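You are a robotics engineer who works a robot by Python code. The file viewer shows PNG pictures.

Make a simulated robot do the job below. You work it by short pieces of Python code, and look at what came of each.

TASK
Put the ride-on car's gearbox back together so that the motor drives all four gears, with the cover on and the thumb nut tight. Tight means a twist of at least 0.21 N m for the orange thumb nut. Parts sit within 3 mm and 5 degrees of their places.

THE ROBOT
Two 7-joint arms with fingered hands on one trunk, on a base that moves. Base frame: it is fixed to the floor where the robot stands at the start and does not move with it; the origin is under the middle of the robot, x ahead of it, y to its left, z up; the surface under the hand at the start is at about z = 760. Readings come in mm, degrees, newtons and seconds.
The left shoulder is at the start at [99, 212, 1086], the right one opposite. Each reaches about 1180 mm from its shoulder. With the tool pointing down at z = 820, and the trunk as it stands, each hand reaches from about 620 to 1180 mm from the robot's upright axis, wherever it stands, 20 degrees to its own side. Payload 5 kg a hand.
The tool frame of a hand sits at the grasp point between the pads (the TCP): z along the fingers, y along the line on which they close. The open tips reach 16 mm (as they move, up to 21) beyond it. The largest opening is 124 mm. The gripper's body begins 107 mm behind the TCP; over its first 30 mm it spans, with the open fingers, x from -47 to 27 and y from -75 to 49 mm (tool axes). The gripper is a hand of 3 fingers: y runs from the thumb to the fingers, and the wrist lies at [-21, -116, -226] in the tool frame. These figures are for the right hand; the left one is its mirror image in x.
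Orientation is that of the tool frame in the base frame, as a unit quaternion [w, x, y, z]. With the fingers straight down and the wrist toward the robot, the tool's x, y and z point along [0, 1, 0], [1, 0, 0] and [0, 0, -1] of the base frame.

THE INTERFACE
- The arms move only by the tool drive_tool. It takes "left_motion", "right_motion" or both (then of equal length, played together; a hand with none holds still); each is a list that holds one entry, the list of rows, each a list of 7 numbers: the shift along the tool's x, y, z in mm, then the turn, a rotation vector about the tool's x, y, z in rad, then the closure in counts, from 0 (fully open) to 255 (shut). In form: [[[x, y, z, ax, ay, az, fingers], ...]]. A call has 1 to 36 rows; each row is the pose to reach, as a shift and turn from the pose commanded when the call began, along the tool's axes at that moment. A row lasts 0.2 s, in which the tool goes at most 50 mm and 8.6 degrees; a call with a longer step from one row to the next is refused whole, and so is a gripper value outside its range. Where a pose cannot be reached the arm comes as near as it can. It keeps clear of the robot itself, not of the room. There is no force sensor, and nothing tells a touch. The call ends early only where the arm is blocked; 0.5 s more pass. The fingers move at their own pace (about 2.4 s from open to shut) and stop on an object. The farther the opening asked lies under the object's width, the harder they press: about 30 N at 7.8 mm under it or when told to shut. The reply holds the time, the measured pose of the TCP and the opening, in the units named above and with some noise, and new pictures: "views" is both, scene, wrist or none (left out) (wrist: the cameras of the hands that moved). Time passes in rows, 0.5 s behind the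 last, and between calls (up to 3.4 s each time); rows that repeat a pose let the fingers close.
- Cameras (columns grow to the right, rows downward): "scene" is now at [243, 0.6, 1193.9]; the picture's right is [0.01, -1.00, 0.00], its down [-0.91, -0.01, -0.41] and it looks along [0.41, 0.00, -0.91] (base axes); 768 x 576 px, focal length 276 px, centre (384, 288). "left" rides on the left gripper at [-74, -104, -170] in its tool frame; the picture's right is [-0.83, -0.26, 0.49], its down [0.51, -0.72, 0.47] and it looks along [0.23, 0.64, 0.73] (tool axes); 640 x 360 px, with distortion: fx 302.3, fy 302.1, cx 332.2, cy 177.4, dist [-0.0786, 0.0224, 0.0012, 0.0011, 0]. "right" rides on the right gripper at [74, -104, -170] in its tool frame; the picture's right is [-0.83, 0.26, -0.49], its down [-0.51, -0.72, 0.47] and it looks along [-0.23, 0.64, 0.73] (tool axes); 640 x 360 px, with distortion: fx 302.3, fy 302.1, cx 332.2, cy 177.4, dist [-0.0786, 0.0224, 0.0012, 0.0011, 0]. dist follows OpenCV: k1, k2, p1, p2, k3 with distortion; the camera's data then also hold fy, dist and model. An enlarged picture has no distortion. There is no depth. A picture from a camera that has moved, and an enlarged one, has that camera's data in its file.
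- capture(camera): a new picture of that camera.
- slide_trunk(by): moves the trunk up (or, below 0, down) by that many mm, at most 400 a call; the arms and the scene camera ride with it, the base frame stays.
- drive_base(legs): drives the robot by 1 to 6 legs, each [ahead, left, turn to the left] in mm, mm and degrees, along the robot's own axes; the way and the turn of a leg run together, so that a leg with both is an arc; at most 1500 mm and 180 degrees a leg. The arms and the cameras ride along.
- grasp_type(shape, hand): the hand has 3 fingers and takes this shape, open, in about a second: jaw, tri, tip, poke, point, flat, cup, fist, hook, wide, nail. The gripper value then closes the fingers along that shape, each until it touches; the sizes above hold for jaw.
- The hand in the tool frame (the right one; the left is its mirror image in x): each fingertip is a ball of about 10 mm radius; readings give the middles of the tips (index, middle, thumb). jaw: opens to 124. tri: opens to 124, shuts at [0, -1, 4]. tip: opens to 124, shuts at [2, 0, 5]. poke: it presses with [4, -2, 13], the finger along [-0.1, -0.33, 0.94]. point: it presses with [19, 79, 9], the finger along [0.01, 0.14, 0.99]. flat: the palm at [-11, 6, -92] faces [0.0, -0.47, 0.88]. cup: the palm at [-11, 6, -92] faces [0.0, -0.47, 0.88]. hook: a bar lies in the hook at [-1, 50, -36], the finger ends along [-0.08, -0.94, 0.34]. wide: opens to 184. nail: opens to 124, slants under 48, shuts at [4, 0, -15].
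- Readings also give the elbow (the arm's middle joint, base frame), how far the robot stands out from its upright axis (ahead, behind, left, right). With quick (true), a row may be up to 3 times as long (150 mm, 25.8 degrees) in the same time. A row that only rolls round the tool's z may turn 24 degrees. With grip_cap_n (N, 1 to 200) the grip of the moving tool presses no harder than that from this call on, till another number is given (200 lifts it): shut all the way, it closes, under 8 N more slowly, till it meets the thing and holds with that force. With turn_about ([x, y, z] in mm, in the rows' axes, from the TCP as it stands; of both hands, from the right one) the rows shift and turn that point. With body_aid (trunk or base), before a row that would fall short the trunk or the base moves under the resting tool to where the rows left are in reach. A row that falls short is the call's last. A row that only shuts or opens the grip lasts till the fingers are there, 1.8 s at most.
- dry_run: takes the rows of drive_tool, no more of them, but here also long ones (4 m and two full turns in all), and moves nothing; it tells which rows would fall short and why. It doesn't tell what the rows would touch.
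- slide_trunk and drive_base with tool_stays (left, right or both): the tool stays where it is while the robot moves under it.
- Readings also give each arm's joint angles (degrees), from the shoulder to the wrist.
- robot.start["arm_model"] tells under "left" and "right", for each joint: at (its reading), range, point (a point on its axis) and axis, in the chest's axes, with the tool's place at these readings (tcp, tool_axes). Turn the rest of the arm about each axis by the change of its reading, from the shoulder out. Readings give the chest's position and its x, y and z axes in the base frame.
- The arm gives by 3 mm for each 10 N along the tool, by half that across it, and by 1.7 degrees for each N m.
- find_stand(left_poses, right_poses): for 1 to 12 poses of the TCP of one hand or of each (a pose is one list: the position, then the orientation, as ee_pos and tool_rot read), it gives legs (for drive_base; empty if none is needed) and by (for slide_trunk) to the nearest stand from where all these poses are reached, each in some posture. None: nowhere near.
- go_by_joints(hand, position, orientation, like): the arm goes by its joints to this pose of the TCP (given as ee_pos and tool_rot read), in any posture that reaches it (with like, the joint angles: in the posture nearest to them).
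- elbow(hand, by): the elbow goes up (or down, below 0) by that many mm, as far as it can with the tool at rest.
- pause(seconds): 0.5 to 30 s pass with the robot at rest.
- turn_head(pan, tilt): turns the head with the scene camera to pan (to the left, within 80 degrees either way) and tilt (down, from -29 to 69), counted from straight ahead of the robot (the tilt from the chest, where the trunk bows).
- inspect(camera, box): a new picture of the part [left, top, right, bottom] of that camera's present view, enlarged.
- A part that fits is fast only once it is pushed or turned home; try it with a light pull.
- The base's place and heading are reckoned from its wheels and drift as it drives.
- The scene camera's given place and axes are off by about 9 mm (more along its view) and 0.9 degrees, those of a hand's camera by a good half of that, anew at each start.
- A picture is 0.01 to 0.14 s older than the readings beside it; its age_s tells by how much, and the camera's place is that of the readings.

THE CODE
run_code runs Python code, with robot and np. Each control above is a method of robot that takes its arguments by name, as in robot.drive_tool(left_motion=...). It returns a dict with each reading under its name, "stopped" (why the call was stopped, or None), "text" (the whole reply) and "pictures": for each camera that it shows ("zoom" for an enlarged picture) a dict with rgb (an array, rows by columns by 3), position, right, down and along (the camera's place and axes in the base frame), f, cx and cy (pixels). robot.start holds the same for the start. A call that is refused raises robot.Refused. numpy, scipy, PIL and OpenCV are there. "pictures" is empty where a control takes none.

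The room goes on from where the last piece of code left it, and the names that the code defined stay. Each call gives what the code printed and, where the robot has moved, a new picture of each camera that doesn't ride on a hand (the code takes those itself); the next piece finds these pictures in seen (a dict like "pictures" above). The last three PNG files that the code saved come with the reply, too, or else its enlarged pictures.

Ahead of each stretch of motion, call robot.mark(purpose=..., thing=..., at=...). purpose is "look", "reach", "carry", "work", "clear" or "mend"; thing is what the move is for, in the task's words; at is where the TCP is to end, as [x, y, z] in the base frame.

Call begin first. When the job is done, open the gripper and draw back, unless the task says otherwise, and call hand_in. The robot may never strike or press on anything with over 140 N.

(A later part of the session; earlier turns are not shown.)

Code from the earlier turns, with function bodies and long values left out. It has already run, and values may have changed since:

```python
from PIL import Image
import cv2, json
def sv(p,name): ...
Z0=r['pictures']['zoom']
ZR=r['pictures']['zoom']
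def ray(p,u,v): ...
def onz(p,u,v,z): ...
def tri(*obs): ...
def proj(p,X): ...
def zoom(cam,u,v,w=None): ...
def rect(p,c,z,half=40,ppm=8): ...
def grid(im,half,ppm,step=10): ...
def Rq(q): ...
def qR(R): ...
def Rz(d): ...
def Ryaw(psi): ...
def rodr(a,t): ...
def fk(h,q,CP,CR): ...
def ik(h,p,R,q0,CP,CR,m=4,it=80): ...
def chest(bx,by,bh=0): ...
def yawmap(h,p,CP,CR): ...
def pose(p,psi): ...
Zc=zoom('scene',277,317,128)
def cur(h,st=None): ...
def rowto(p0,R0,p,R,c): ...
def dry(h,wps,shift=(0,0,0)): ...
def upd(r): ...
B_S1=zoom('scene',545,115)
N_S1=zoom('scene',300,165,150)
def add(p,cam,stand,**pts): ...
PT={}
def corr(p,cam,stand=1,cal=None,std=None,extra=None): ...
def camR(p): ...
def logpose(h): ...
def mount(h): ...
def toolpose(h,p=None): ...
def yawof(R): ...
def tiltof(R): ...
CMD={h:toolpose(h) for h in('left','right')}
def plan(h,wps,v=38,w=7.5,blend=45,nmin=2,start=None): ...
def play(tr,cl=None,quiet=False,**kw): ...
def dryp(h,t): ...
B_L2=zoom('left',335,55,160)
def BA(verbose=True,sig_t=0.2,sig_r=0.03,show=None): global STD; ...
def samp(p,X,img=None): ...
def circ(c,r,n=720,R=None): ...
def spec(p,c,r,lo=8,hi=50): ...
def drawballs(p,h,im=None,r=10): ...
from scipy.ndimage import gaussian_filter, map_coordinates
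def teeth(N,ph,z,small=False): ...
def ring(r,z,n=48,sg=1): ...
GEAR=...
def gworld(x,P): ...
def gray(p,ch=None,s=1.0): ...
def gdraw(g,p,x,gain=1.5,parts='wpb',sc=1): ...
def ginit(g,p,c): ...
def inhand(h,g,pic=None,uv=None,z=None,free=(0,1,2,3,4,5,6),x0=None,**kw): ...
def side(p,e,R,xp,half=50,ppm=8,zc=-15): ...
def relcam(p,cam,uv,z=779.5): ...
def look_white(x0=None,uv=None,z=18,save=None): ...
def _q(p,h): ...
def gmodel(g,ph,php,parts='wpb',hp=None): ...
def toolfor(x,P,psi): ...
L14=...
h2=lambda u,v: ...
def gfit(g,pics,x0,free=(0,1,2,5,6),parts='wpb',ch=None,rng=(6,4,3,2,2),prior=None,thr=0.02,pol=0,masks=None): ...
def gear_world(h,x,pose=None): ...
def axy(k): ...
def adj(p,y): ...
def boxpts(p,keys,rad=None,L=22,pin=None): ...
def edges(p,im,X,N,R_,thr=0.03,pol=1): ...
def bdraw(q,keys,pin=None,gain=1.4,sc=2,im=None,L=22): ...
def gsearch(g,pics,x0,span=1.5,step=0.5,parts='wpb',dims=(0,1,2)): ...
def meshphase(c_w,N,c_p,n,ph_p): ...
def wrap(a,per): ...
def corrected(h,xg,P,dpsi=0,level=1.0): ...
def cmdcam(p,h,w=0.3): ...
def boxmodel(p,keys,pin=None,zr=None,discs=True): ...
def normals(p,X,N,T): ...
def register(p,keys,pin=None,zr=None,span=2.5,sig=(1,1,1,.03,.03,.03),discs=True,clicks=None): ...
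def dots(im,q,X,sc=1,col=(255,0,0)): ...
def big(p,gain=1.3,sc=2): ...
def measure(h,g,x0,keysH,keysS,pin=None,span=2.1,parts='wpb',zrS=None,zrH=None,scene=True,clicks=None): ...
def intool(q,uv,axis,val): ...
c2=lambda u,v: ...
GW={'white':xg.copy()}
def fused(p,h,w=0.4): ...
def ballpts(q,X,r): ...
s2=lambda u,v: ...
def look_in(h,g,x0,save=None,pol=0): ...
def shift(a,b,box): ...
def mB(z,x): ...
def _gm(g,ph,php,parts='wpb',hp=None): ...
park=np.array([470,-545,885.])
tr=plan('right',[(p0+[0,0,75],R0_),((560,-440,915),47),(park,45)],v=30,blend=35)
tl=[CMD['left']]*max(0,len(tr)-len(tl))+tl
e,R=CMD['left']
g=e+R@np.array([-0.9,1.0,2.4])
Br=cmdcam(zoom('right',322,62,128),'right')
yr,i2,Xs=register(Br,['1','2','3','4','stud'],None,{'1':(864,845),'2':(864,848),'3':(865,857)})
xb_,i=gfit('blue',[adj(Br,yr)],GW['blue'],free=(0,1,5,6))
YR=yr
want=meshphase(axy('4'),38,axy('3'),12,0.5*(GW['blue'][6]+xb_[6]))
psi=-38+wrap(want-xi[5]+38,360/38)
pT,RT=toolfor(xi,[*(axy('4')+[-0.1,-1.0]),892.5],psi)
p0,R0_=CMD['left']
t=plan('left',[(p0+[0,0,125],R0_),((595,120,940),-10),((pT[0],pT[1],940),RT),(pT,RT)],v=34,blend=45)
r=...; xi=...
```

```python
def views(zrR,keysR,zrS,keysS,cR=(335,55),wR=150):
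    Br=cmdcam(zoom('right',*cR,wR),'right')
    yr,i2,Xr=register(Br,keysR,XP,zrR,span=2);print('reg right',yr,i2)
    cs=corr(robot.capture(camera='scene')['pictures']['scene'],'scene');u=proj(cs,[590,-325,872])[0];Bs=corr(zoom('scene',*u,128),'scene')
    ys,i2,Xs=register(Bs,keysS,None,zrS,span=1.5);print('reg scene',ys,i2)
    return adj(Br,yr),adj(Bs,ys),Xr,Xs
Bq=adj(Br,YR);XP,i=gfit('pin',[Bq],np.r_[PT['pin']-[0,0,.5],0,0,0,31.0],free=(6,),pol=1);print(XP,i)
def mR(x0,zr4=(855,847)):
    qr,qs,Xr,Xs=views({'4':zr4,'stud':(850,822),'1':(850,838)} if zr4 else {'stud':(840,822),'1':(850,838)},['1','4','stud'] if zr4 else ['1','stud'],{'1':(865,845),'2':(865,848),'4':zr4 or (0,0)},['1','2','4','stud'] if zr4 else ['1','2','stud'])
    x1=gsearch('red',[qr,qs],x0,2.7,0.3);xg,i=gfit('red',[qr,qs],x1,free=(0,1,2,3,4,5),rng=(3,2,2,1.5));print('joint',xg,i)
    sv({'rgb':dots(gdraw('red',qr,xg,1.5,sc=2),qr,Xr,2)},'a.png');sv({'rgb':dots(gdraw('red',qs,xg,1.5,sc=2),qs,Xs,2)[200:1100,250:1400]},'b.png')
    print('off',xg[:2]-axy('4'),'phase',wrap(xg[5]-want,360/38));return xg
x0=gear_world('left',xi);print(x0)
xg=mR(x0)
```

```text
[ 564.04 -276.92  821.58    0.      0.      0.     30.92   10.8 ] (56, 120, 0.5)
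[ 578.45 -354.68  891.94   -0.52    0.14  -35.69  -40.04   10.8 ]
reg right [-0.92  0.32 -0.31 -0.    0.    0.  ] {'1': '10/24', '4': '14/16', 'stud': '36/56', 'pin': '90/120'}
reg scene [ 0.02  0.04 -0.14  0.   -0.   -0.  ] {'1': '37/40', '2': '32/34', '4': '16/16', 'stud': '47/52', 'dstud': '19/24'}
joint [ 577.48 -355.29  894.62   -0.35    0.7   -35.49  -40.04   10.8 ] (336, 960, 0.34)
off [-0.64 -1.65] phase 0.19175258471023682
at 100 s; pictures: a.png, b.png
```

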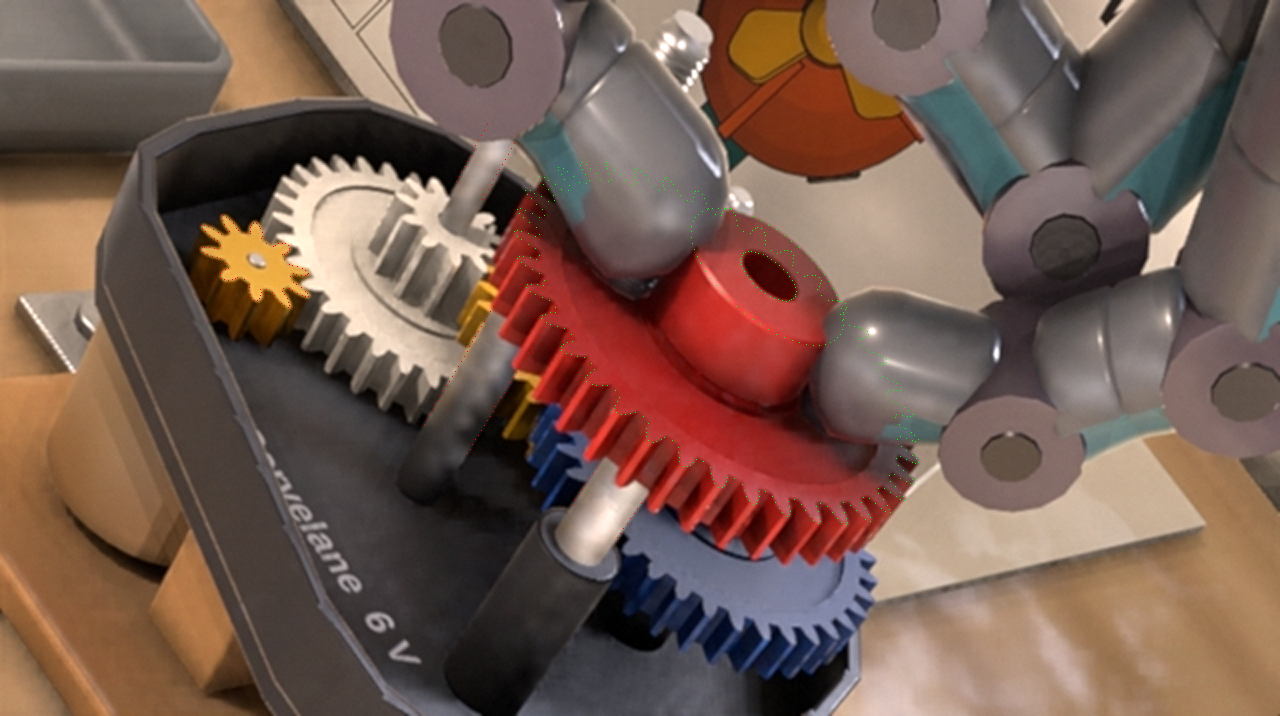

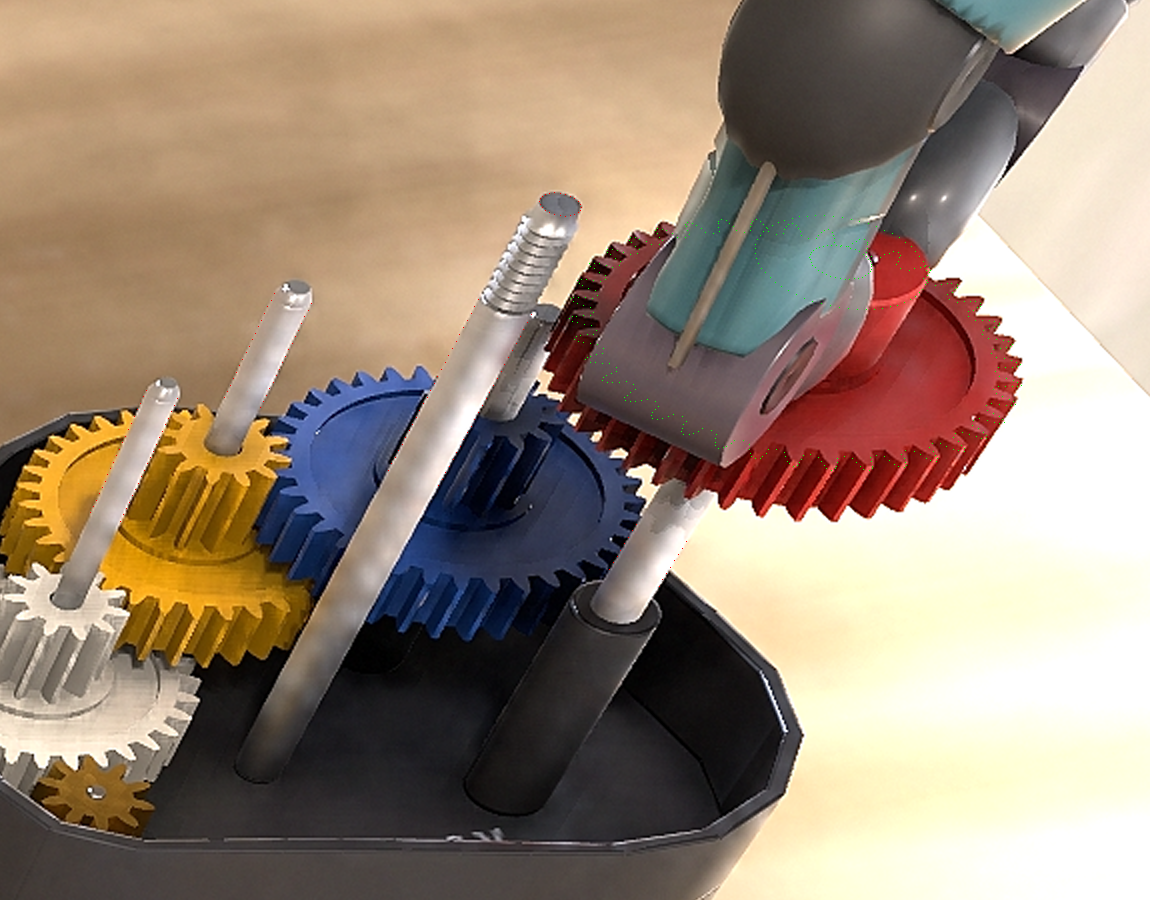

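```python
dpsi=-wrap(xg[5]-want,360/38)
p1,R1_=corrected('left',xg,[*(axy('4')+[0,-0.2]),887.8],dpsi,level=0.7)
robot.mark(purpose='carry',thing='red gear',at=[float(v) for v in p1])
r=play({'left':[(p1+[0,0,4],R1_),(p1+[0,0,1.5],R1_),(p1,R1_)]})
xg=mR(np.r_[axy('4'),887.8,0,0,xg[5]+dpsi,0,10.8],(851,846))
```

```text
left t 101.3 rows 3 at [ 581.78 -353.7   870.55] err [ 0.16 -1.44  0.8 ] yaw -40.14 tilt [ 2.68 -0.65] gap 17.5 cl 255.0 
   tips [[-5.3, 17.2, -14.4], [12.5, -2.9, -70.3], [-3.2, -21.3, -16.7]] q [124.4, -1.9, -87.2, 75.0, 61.2, -62.0, 42.3] chest [-132.7, 2.3, 1099.0]
reg right [-0.96  0.14 -0.29 -0.    0.    0.  ] {'1': '1/24', '4': '8/10', 'stud': '34/56', 'pin': '94/120'}
reg scene [-0.02 -0.02 -0.19  0.   -0.   -0.  ] {'1': '37/40', '2': '33/34', '4': '9/10', 'stud': '47/52', 'dstud': '24/24'}
joint [ 578.48 -354.63  886.63    0.26   -0.12  -35.81    0.     10.8 ] (453, 960, 0.28)
off [ 0.35 -0.99] phase -0.1221186219419721
at 101 s; pictures: scene, a.png, b.png
```

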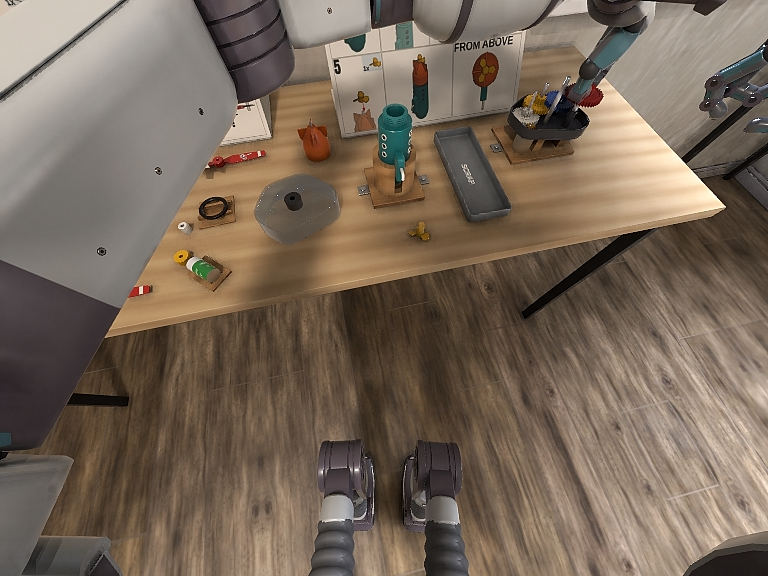

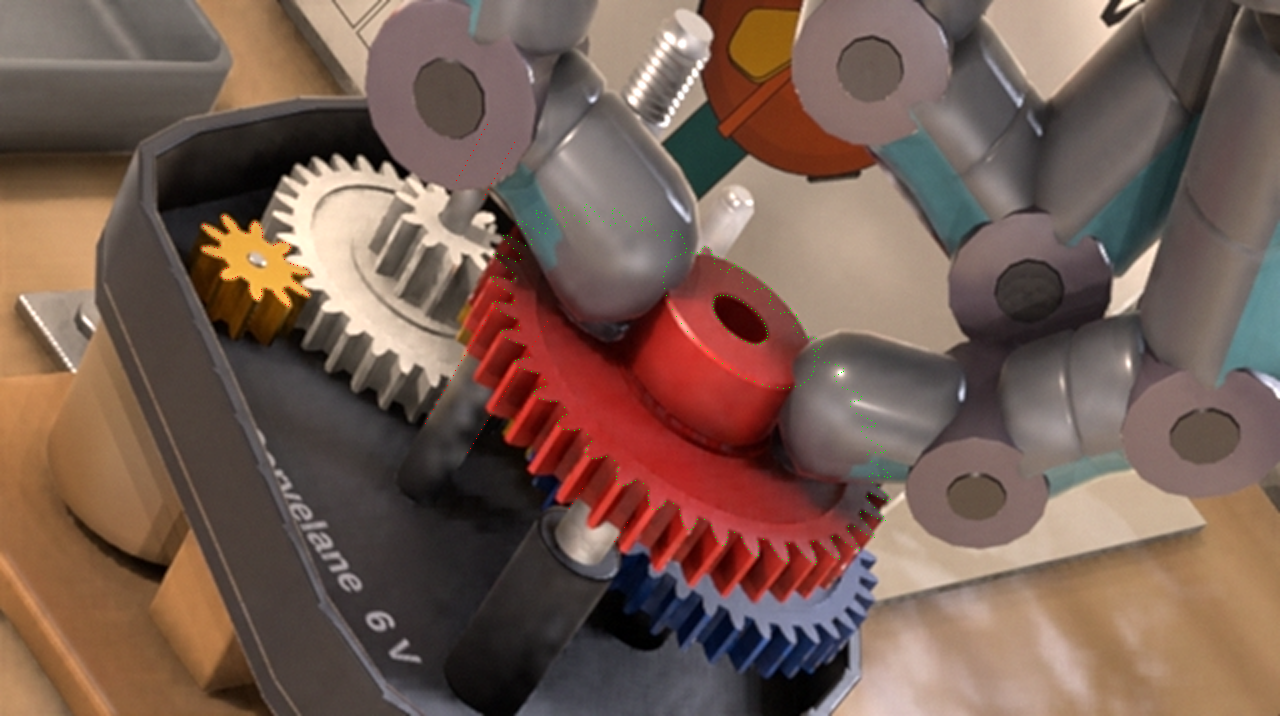

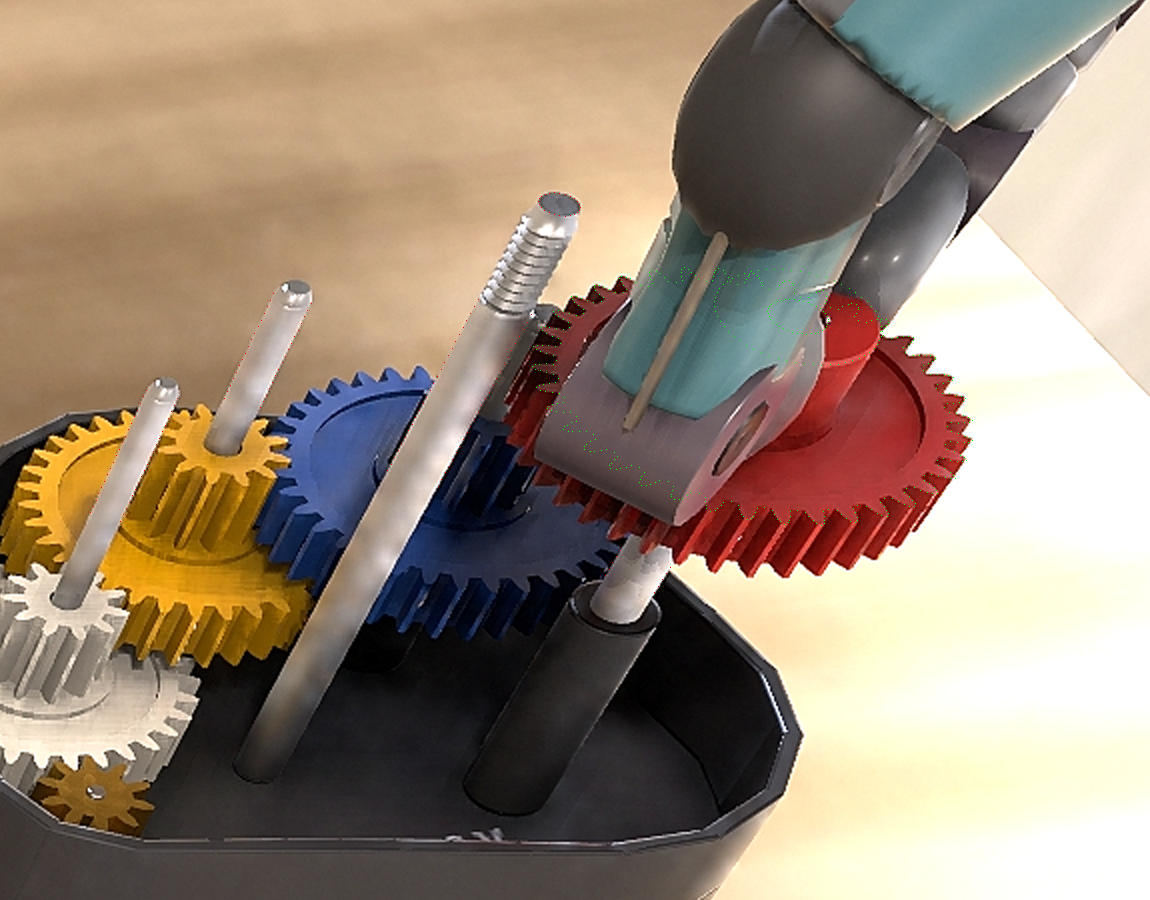

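```python
p1,R1_=corrected('left',xg,[*axy('4'),886.6],0.1,level=0)
robot.mark(purpose='carry',thing='red gear',at=[float(v) for v in p1-[0,0,8]])
r=play({'left':[(p1,R1_),(p1-[0,0,1],R1_),(p1-[0,0,2.5],R1_),(p1-[0,0,5],R1_),(p1-[0,0,8],R1_)]})
xg=mR(np.r_[axy('4'),878.6,0,0,xg[5]+.1,0,10.8],None)
```

```text
left t 102.7 rows 5 at [ 581.51 -351.53  861.53] err [ 0.24 -0.27 -0.2 ] yaw -40.14 tilt [ 2.75 -0.63] gap 18.2 cl 255.0 
   tips [[-5.3, 17.2, -14.4], [12.5, -2.9, -70.3], [-3.2, -21.3, -16.7]] q [123.8, -1.6, -87.4, 75.5, 60.6, -61.8, 42.7] chest [-131.6, 0.3, 1099.9]
reg right [-0.29 -0.93 -1.39 -0.    0.    0.  ] {'1': '7/24', 'stud': '7/36', 'pin': '97/120'}
reg scene [-0.17 -0.07  0.02 -0.    0.   -0.  ] {'1': '37/40', '2': '32/34', 'stud': '48/52', 'dstud': '24/24'}
joint [ 577.84 -353.6   878.48   -0.3    -0.79  -35.76    0.     10.8 ] (498, 960, 0.27)
off [-0.28  0.04] phase -0.07551430608958043
at 103 s; pictures: scene, a.png, b.png
```

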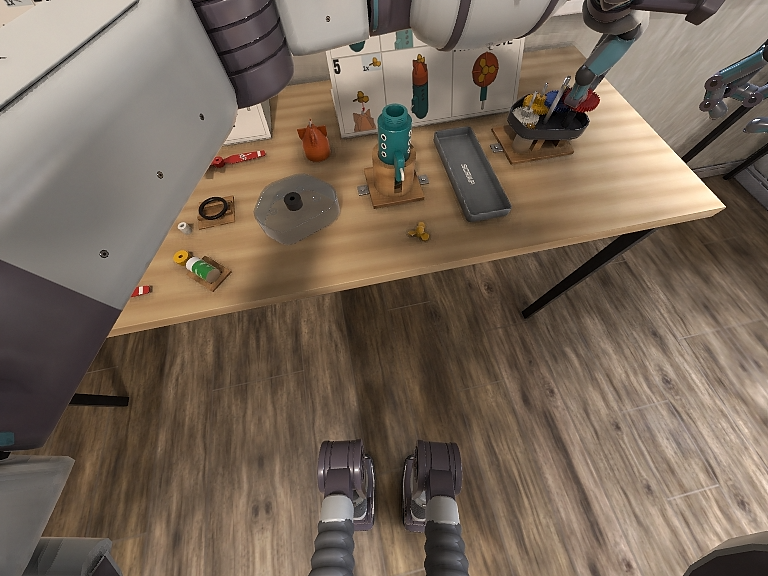

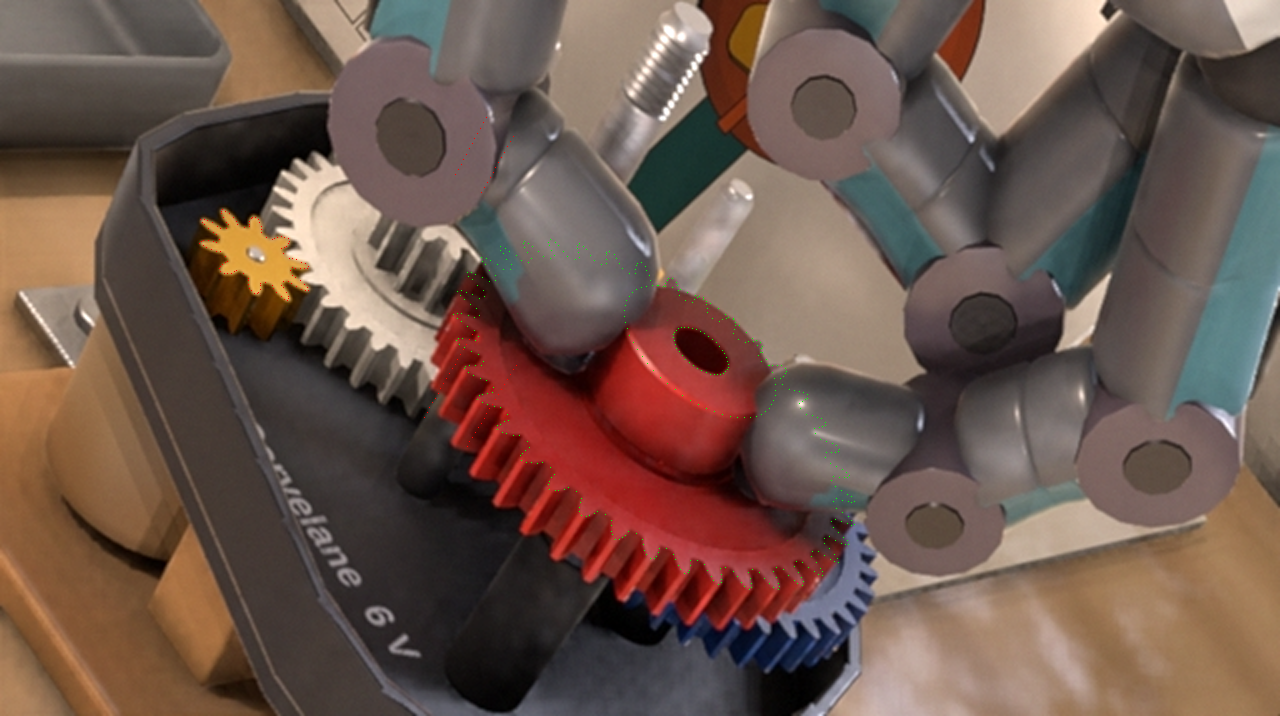

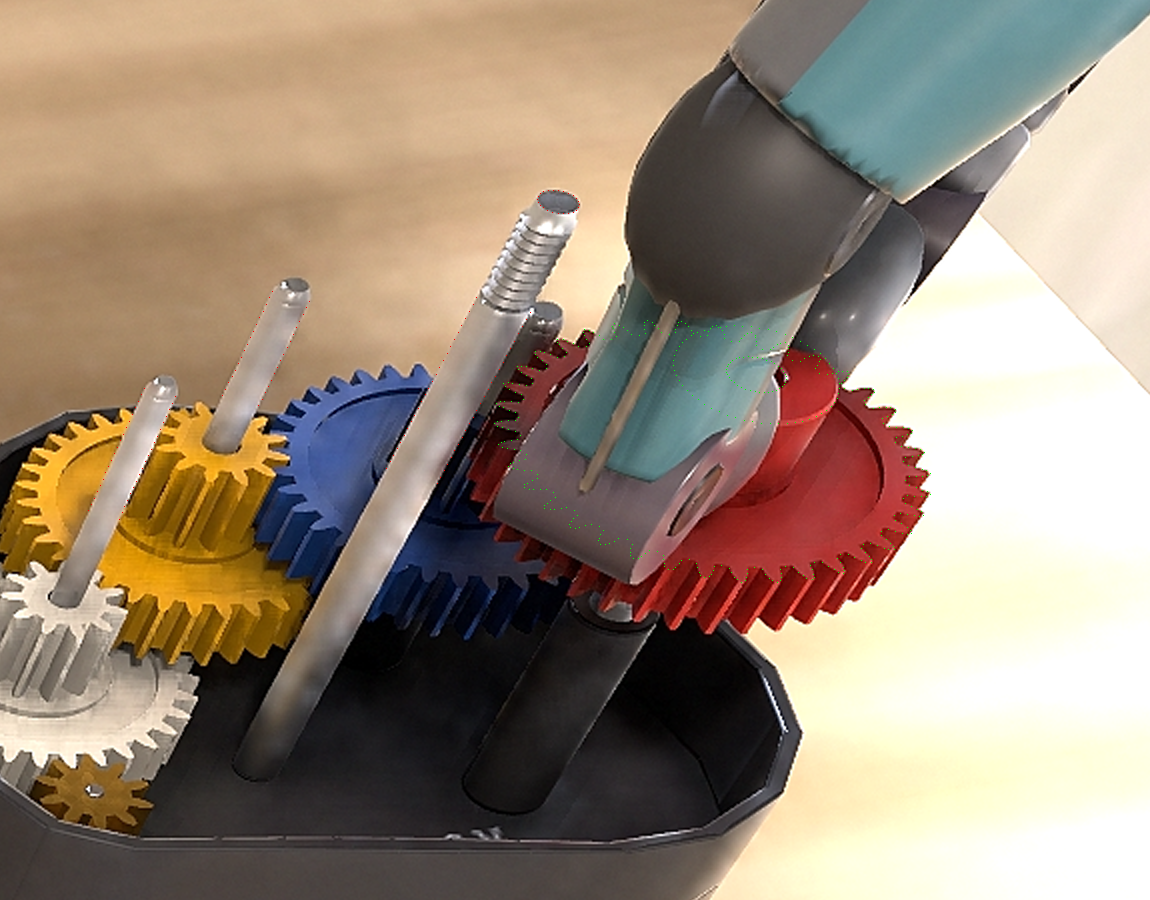

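```python
p1,R1_=corrected('left',xg,[*axy('4'),865.0],0.05,level=0.4)
t=plan('left',[(p1,R1_)],v=3.5)
robot.mark(purpose='carry',thing='red gear',at=[float(v) for v in p1])
r=play({'left':t})
xg=mR(np.r_[axy('4'),865,0,0,xg[5],0,10.8],None)
if xg[2]<867.5:
    robot.mark(purpose='clear',thing='red gear',at=[float(v) for v in p1])
    r=play({'left':[(p1,R1_)]*2},{'left':184})
    xg=mR(np.r_[axy('4'),862,0,0,xg[5],0,10.8],None)
```

```text
left t 104.2 rows 6 at [ 581.43 -350.89  848.5 ] err [-0.03  0.39  0.27] yaw -40.10 tilt [ 2.1  -0.61] gap 17.9 cl 255.0 
   tips [[-5.3, 17.2, -14.4], [12.5, -2.9, -70.3], [-2.9, -20.3, -18.0]] q [123.2, -1.7, -88.3, 74.9, 60.7, -60.8, 42.7] chest [-132.0, 0.9, 1099.4]
reg right [ 0.47 -0.43 -0.51 -0.    0.   -0.  ] {'1': '4/24', 'stud': '4/36', 'pin': '101/120'}
reg scene [-0.12  0.08 -0.11 -0.   -0.   -0.  ] {'1': '39/40', '2': '28/34', 'stud': '48/52', 'dstud': '23/24'}
joint [ 578.1  -353.46  865.23   -0.27    0.57  -35.6     0.     10.8 ] (502, 960, 0.25)
off [-0.03  0.18] phase 0.08726544075913978
left t 105.9 rows 2 at [ 581.02 -349.6   848.43] err [-0.44  1.67  0.2 ] yaw -40.00 tilt [ 2.13 -0.52] gap 35.3 cl 184.0 
   tips [[-3.5, 27.4, -15.2], [11.9, -4.1, -57.6], [-1.4, -28.8, -17.5]] q [123.1, -1.7, -88.4, 75.0, 60.6, -60.8, 42.8] chest [-131.9, 1.2, 1099.3]
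reg right [ 0.3  -0.07 -0.64 -0.   -0.    0.  ] {'1': '16/24', 'stud': '7/36', 'pin': '81/120'}
reg scene [-0.13  0.09 -0.13 -0.    0.   -0.  ] {'1': '38/40', '2': '30/34', 'stud': '47/52', 'dstud': '24/24'}
joint [ 578.4  -354.15  862.35    0.61   -0.53  -34.38    0.     10.8 ] (396, 960, 0.33)
off [ 0.27 -0.51] phase 1.3089005462254306
at 106 s; pictures: scene, a.png, b.png
```

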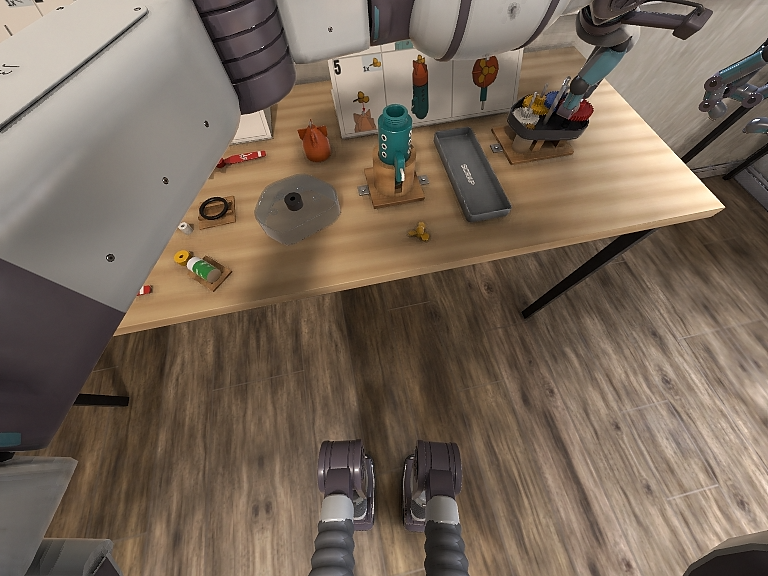

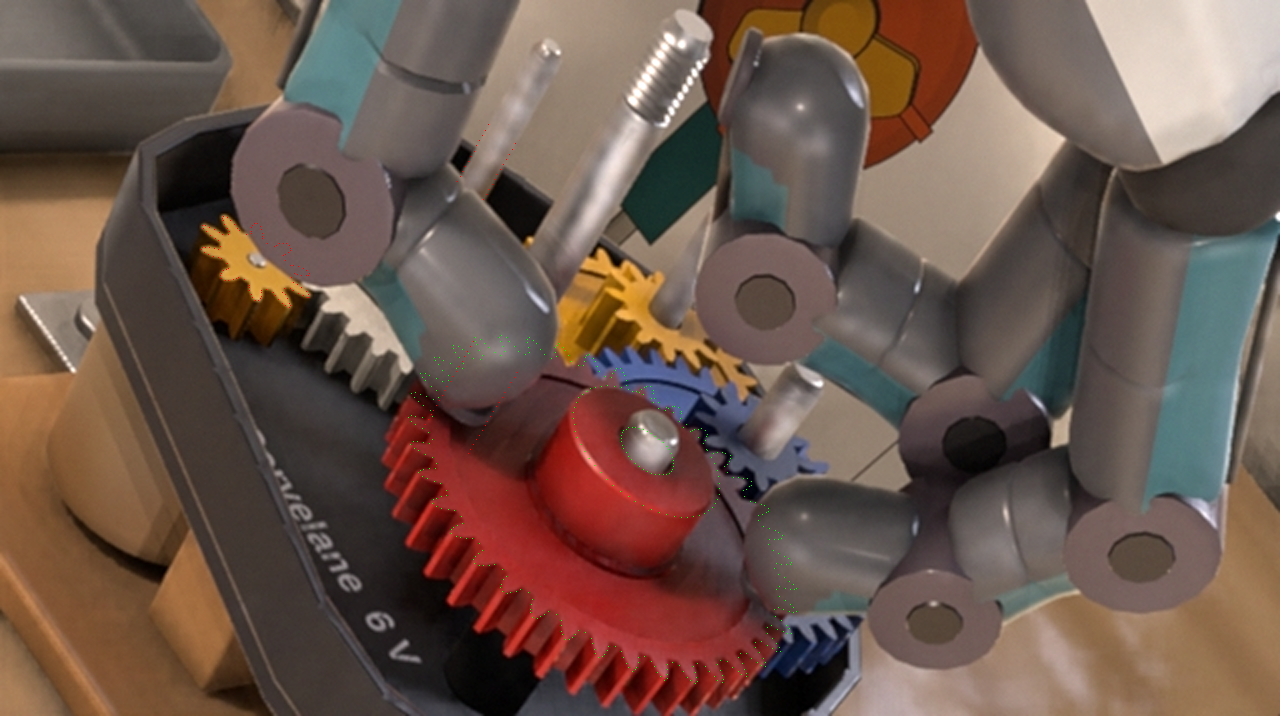

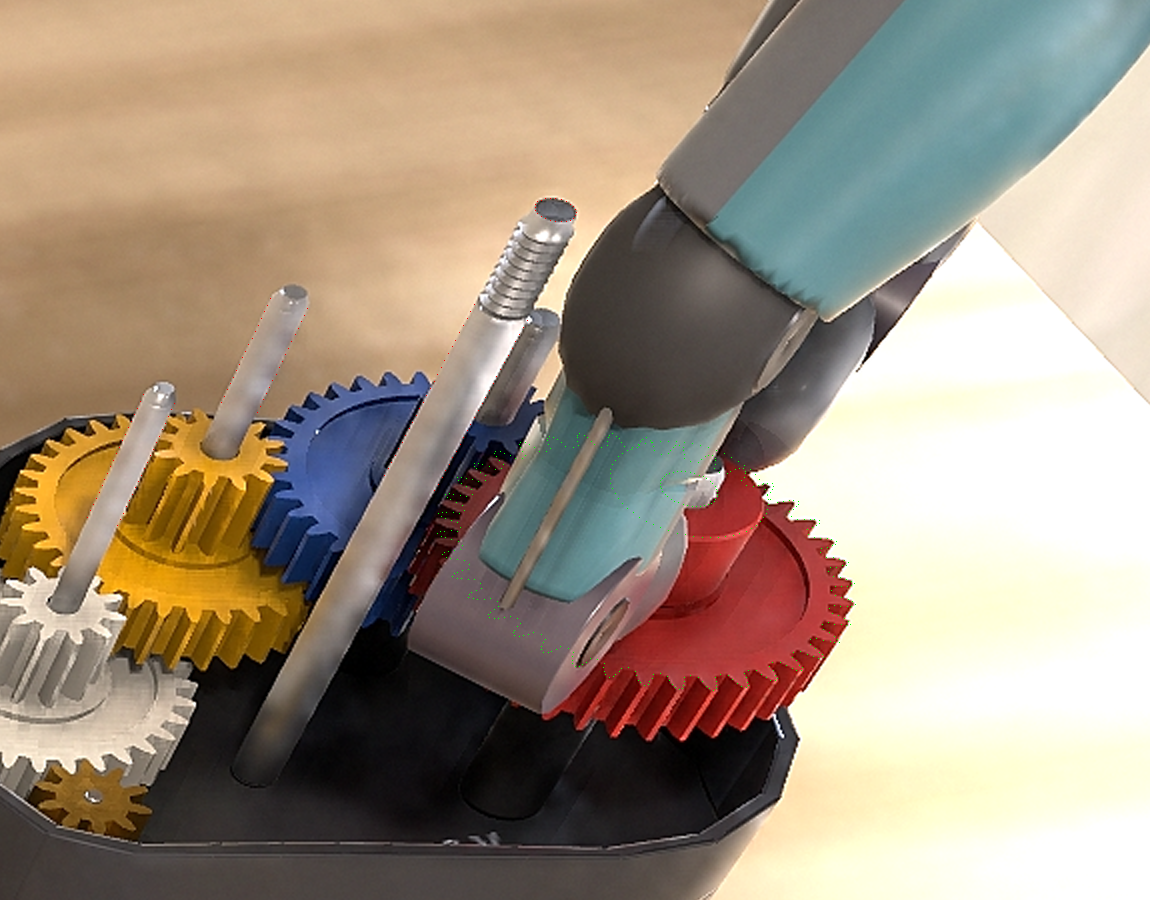

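```python
GW['red']=xg.copy();HP=11.0
C_S=zoom('scene',296,207,100);qc=corr(C_S,'scene');q0=corr(Zc,'scene',0)
cv=PT['cover']
ims=[]
for q_,z in ((q0,800),(qc,800)):
    im=rect(q_,cv,z,85,4).astype(float);g_=im.mean(2,keepdims=True);im=np.clip((im-gaussian_filter(im,(25,25,0)))*5+128,0,255).astype(np.uint8);ims.append(im)
Image.fromarray(np.hstack(ims)).save('a.png');sv({'rgb':big(C_S,1.6,1)},'b.png')
for u0,u1 in (((208,335),(248,525)),((262,200),(281,444)),((409,143),(383,409)),((527,220),(468,457))):
    X,res=tri((q0,*u0),(corr(N_S1,'scene'),*u1));d=X-cv;print(X,res,np.hypot(*d[:2]),np.degrees(np.arctan2(d[1],d[0])))
for k in '1234':
    d=axy(k)-axy('stud');print(k,np.hypot(*d),np.degrees(np.arctan2(d[1],d[0])))
print('knob top edge',onz(q0,278,275,cv[2])-cv,onz(q0,404,255,cv[2])-cv)
for z in (800,802,804): print('knob foot',z,onz(q0,365,344,z)-cv)
```

```text
[367.64 216.54 795.52] [0.1, 0.1] 41.489903420879465 105.58997373713936
[403.14 209.79 797.58] [0.2, 0.2] 41.18491162373875 53.763622052085445
[418.99 174.19 798.6 ] [0.3, 0.3] 40.26878498643773 -3.4012428551055702
[398.97 141.22 795.58] [0.2, 0.2] 40.70963095261182 -60.29001611870365
1 41.24029235188088 70.28830419873212
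2 41.024621314017395 17.55626895852534
3 41.105173281640916 -38.85132913081635
4 40.95065828005187 -97.92239374734461
knob top edge [-2.77 14.83  0.  ] [  2.56 -14.61   0.  ]
knob foot 800 [-14.41  -1.63 -17.46]
knob foot 802 [-15.01  -2.5  -15.46]
knob foot 804 [-15.6   -3.37 -13.46]
at 106 s; pictures: a.png, b.png
```

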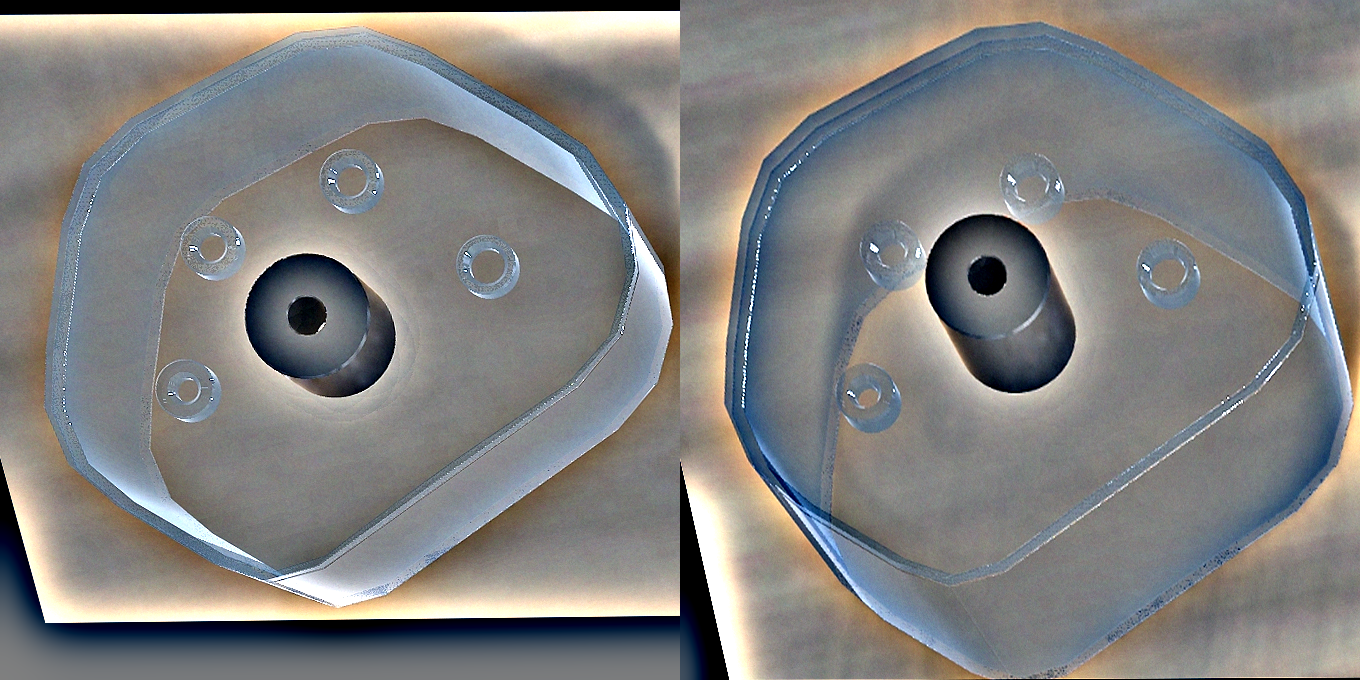

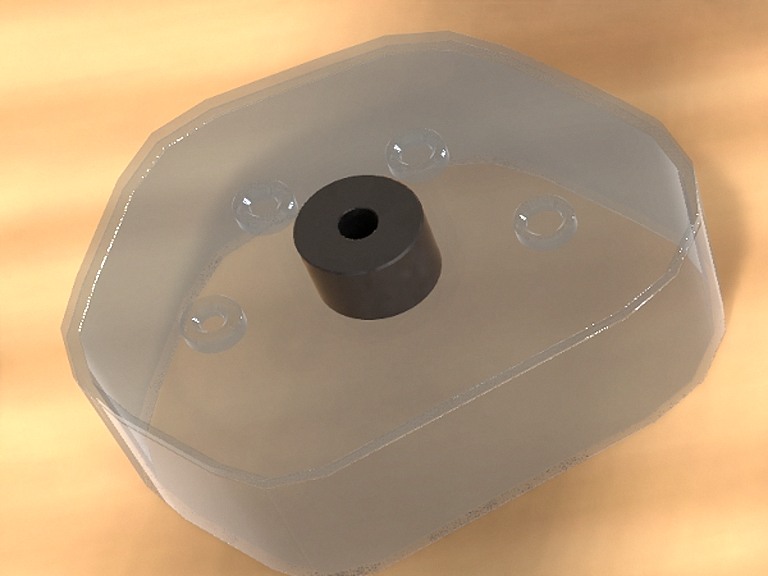

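```python
st=np.r_[axy('stud'),0]
def enh(im,k=4,s=25): 
    im=im.astype(float);return np.clip((im-gaussian_filter(im,(s,s,0)))*k+128,0,255).astype(np.uint8)
a=rect(corr(ZR,'right',0),st,829.0,90,4);b=rect(corr(L14,'left'),st,829.0,90,4)
Image.fromarray(np.hstack([np.clip(a*2.5,0,255).astype(np.uint8),np.clip(b*2.,0,255).astype(np.uint8)])).save('a.png')
def rect2(p,c,z,rot,half=90,ppm=4):
    n=int(2*half*ppm);jj,ii=np.meshgrid(np.arange(n),np.arange(n))
    X=np.stack([half-(ii+.5)/ppm,half-(jj+.5)/ppm,0*ii],-1).reshape(-1,3)@Rz(rot).T+[c[0],c[1],z]
    uv=proj(p,X).reshape(n,n,2).astype(np.float32);return cv2.remap(p['rgb'],uv[...,0],uv[...,1],cv2.INTER_CUBIC)
Image.fromarray(np.hstack([enh(rect2(q0,cv,801,36)),enh(rect2(qc,cv,801,36))])).save('b.png')
a=rect(corr(Z0,'scene',0),st,829.0,90,4);b=rect(corr(B_S1,'scene'),st,829.0,90,4)
Image.fromarray(np.hstack([np.clip(a*2.,0,255).astype(np.uint8),np.clip(b*2.,0,255).astype(np.uint8)])).save('c.png')
```

```text
at 106 s; pictures: a.png, b.png, c.png
```

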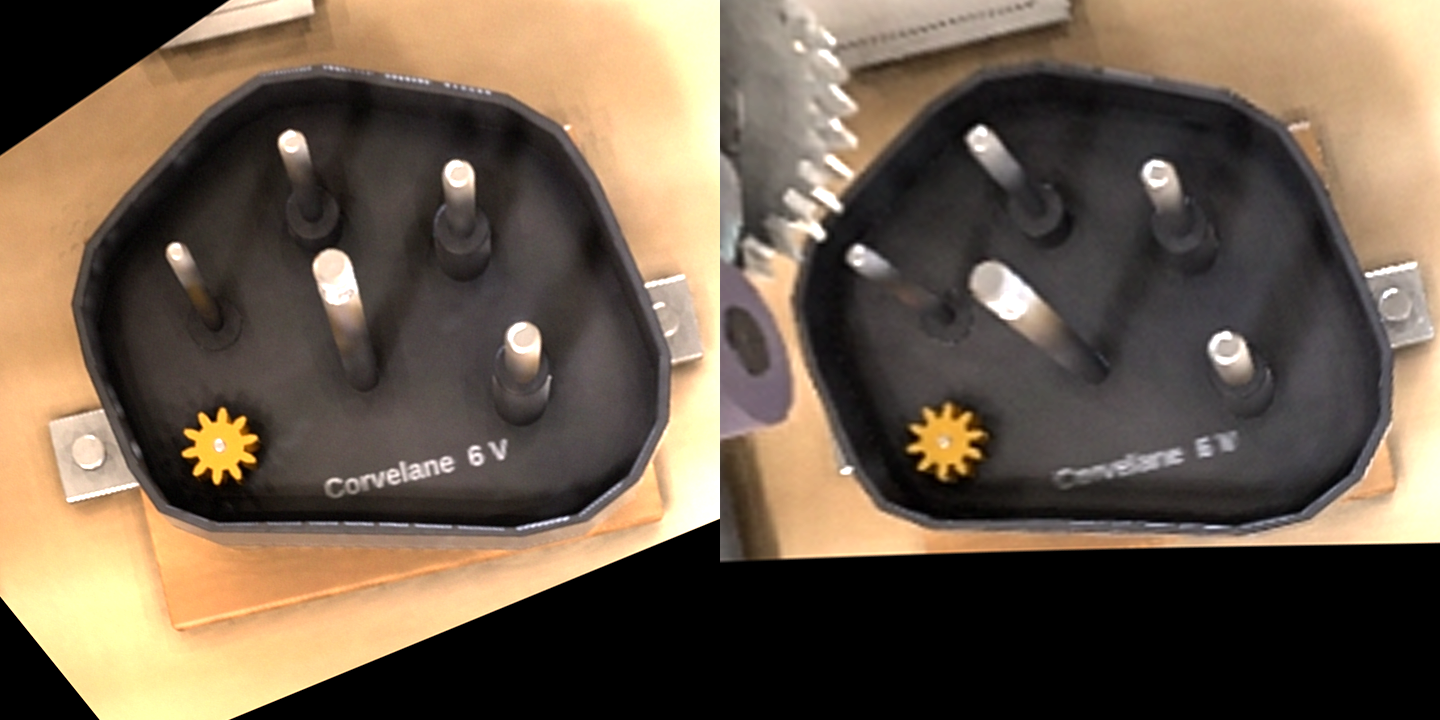

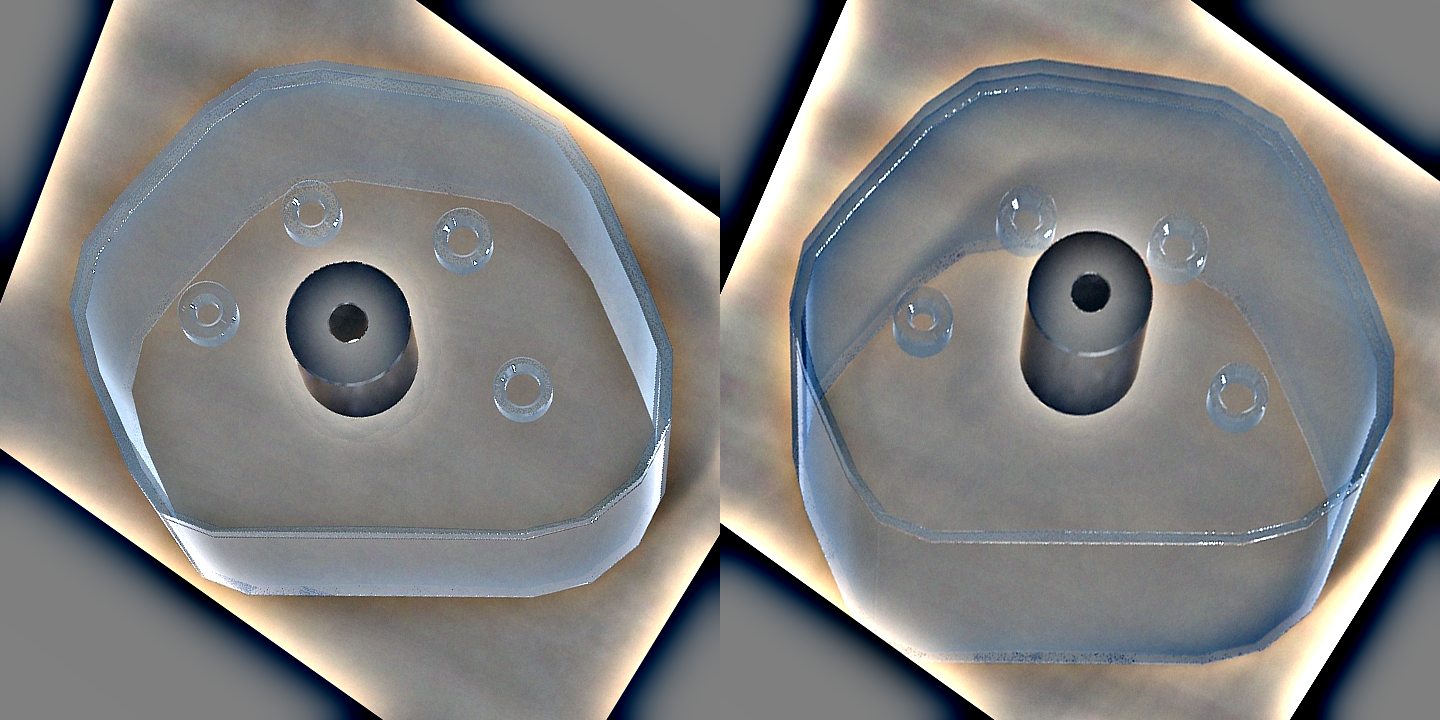

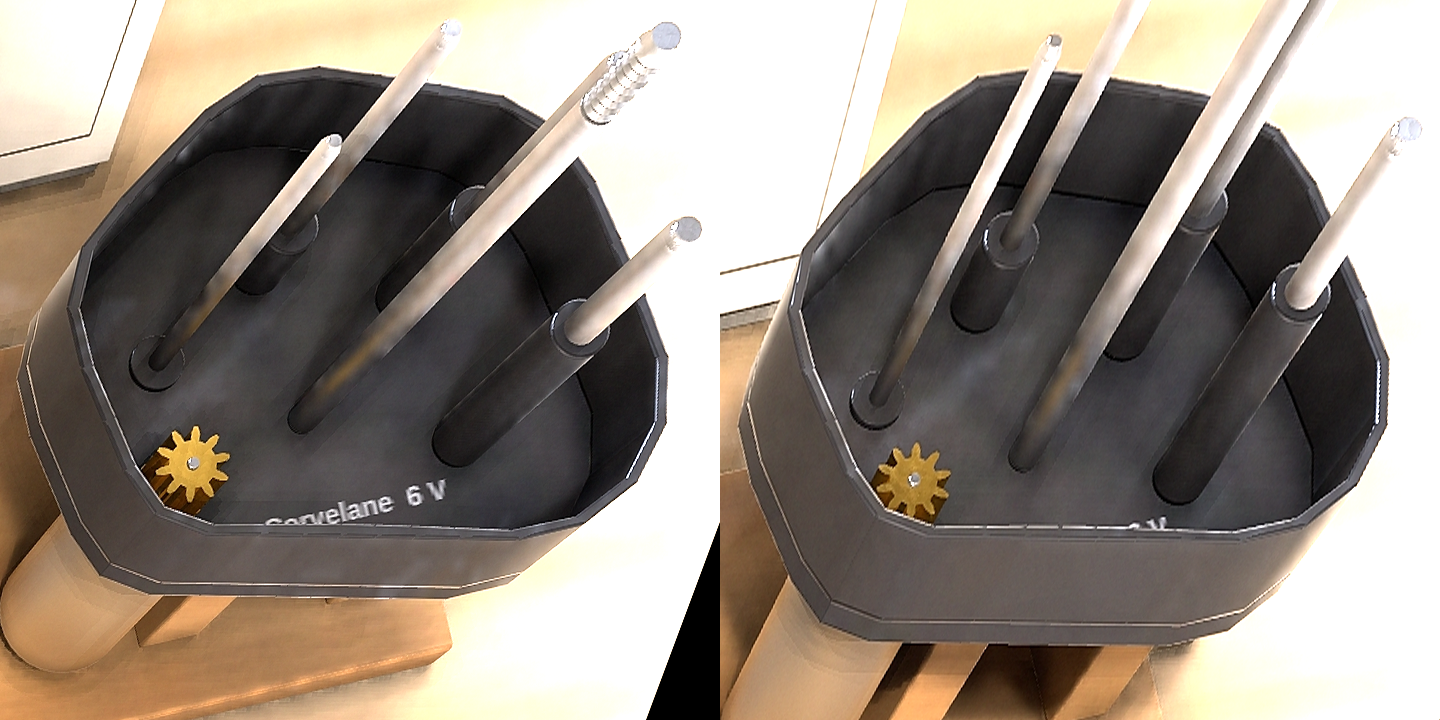

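```python
V=np.array([(71,302),(84,248),(170,148),(213,106),(259,72),(322,65),(390,75),(502,93),(565,127),(596,180),(670,354),(668,426),(640,482),(592,522),(529,538),(212,533),(164,513),(135,480),(120,445),(82,350)],float)
POLY=np.stack([90-(V[:,1]+.5)/4,90-(V[:,0]+.5)/4],1)
def polypts(z,step=3.0,inset=0):
    P=[];N=[]
    for a,b in zip(POLY,np.roll(POLY,-1,0)):
        L=np.linalg.norm(b-a);d=(b-a)/L;n=np.array([-d[1],d[0]]);n*=np.sign(n@a)
        k=max(1,int(L/step))
        for s in (np.arange(k)+.5)/k: P.append(np.r_[a+(b-a)*s-n*inset,z]);N.append(np.r_[n,0])
    return np.array(P),np.array(N)
HC=57.5;RK=15.0;RB=4.6
_gmodel_gear=gmodel
def gmodel(g,ph,php,parts='wpb',hp=None):
    if g in('cover','rim','nut'):
        L=[]
        if g=='rim': L=[polypts(0)]
        elif g=='nut': L=[ring(RN,0,72),ring(RNB,0,40,-1)]
        else:
            if 'w' in parts: L.append(polypts(-hp))
            if 'p' in parts: L+=[ring(RK,0,60),ring(RB,0,30,-1)]
            if 'b' in parts: L.append(polypts(-HC))
        P=np.vstack([l[0] for l in L]);N=np.vstack([l[1] for l in L]);return P@Rz(ph).T,N@Rz(ph).T
    return _gmodel_gear(g,ph,php,parts,hp)
GEAR['cover']=dict(N=1,n=0,bore=1);GEAR['rim']=dict(N=1,n=0,bore=1);GEAR['nut']=dict(N=0,n=0,bore=1)
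pics=[corr(Z0,'scene',0),corr(B_S1,'scene'),corr(ZR,'right',0),corr(B_L2,'left')]
for p in pics: print(gfit('rim',[p],[*axy('stud'),829,0,0,0,0,0],free=(0,1,5),thr=0.03,rng=(4,3,2)))
xr,i=gfit('rim',pics,[*axy('stud'),829,0,0,0,0,0],free=(0,1,2,5),thr=0.03,rng=(4,3,2));print('rim',xr,i,axy('stud'))
for p in (q0,qc):
    xc,i=gfit('cover',[p],[*cv,0,0,36,0,16.5],free=(0,1,5,7),thr=0.008,rng=(7,5,3,2));print(xc,i)
xc,i=gfit('cover',[q0,qc],[*cv,0,0,36,0,16.5],free=(0,1,2,5,7),thr=0.008,rng=(7,5,3,2));print('cover',xc,i)
sv({'rgb':gdraw('cover',qc,xc,1.5,sc=2)},'a.png');sv({'rgb':gdraw('rim',pics[1],xr,1.5,sc=2)[250:1000,200:1400]},'b.png')
```

```text
(array([ 583.59, -312.29,  829.  ,    0.  ,    0.  ,    0.23,    0.  ,    0.  ]), (57, 136, 0.65))
(array([ 585.03, -313.24,  829.  ,    0.  ,    0.  ,   -1.99,    0.  ,    0.  ]), (44, 136, 0.62))
(array([ 584.06, -312.67,  829.  ,    0.  ,    0.  ,    0.21,    0.  ,    0.  ]), (79, 136, 0.47))
(array([ 585.13, -311.84,  829.  ,    0.  ,    0.  ,    0.41,    0.  ,    0.  ]), (76, 136, 0.43))
rim [ 584.08 -312.54  828.81    0.      0.      0.05    0.      0.  ] (166, 544, 0.76) [ 583.77 -313.08]
[378.71 176.73 817.46   0.     0.    36.91   0.    14.82] (178, 362, 0.32)
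[378.51 176.66 817.46   0.     0.    37.17   0.    14.78] (196, 362, 0.26)
cover [378.79 176.83 817.17   0.     0.    36.94   0.    14.74] (379, 724, 0.3)
at 106 s; pictures: a.png, b.png
```

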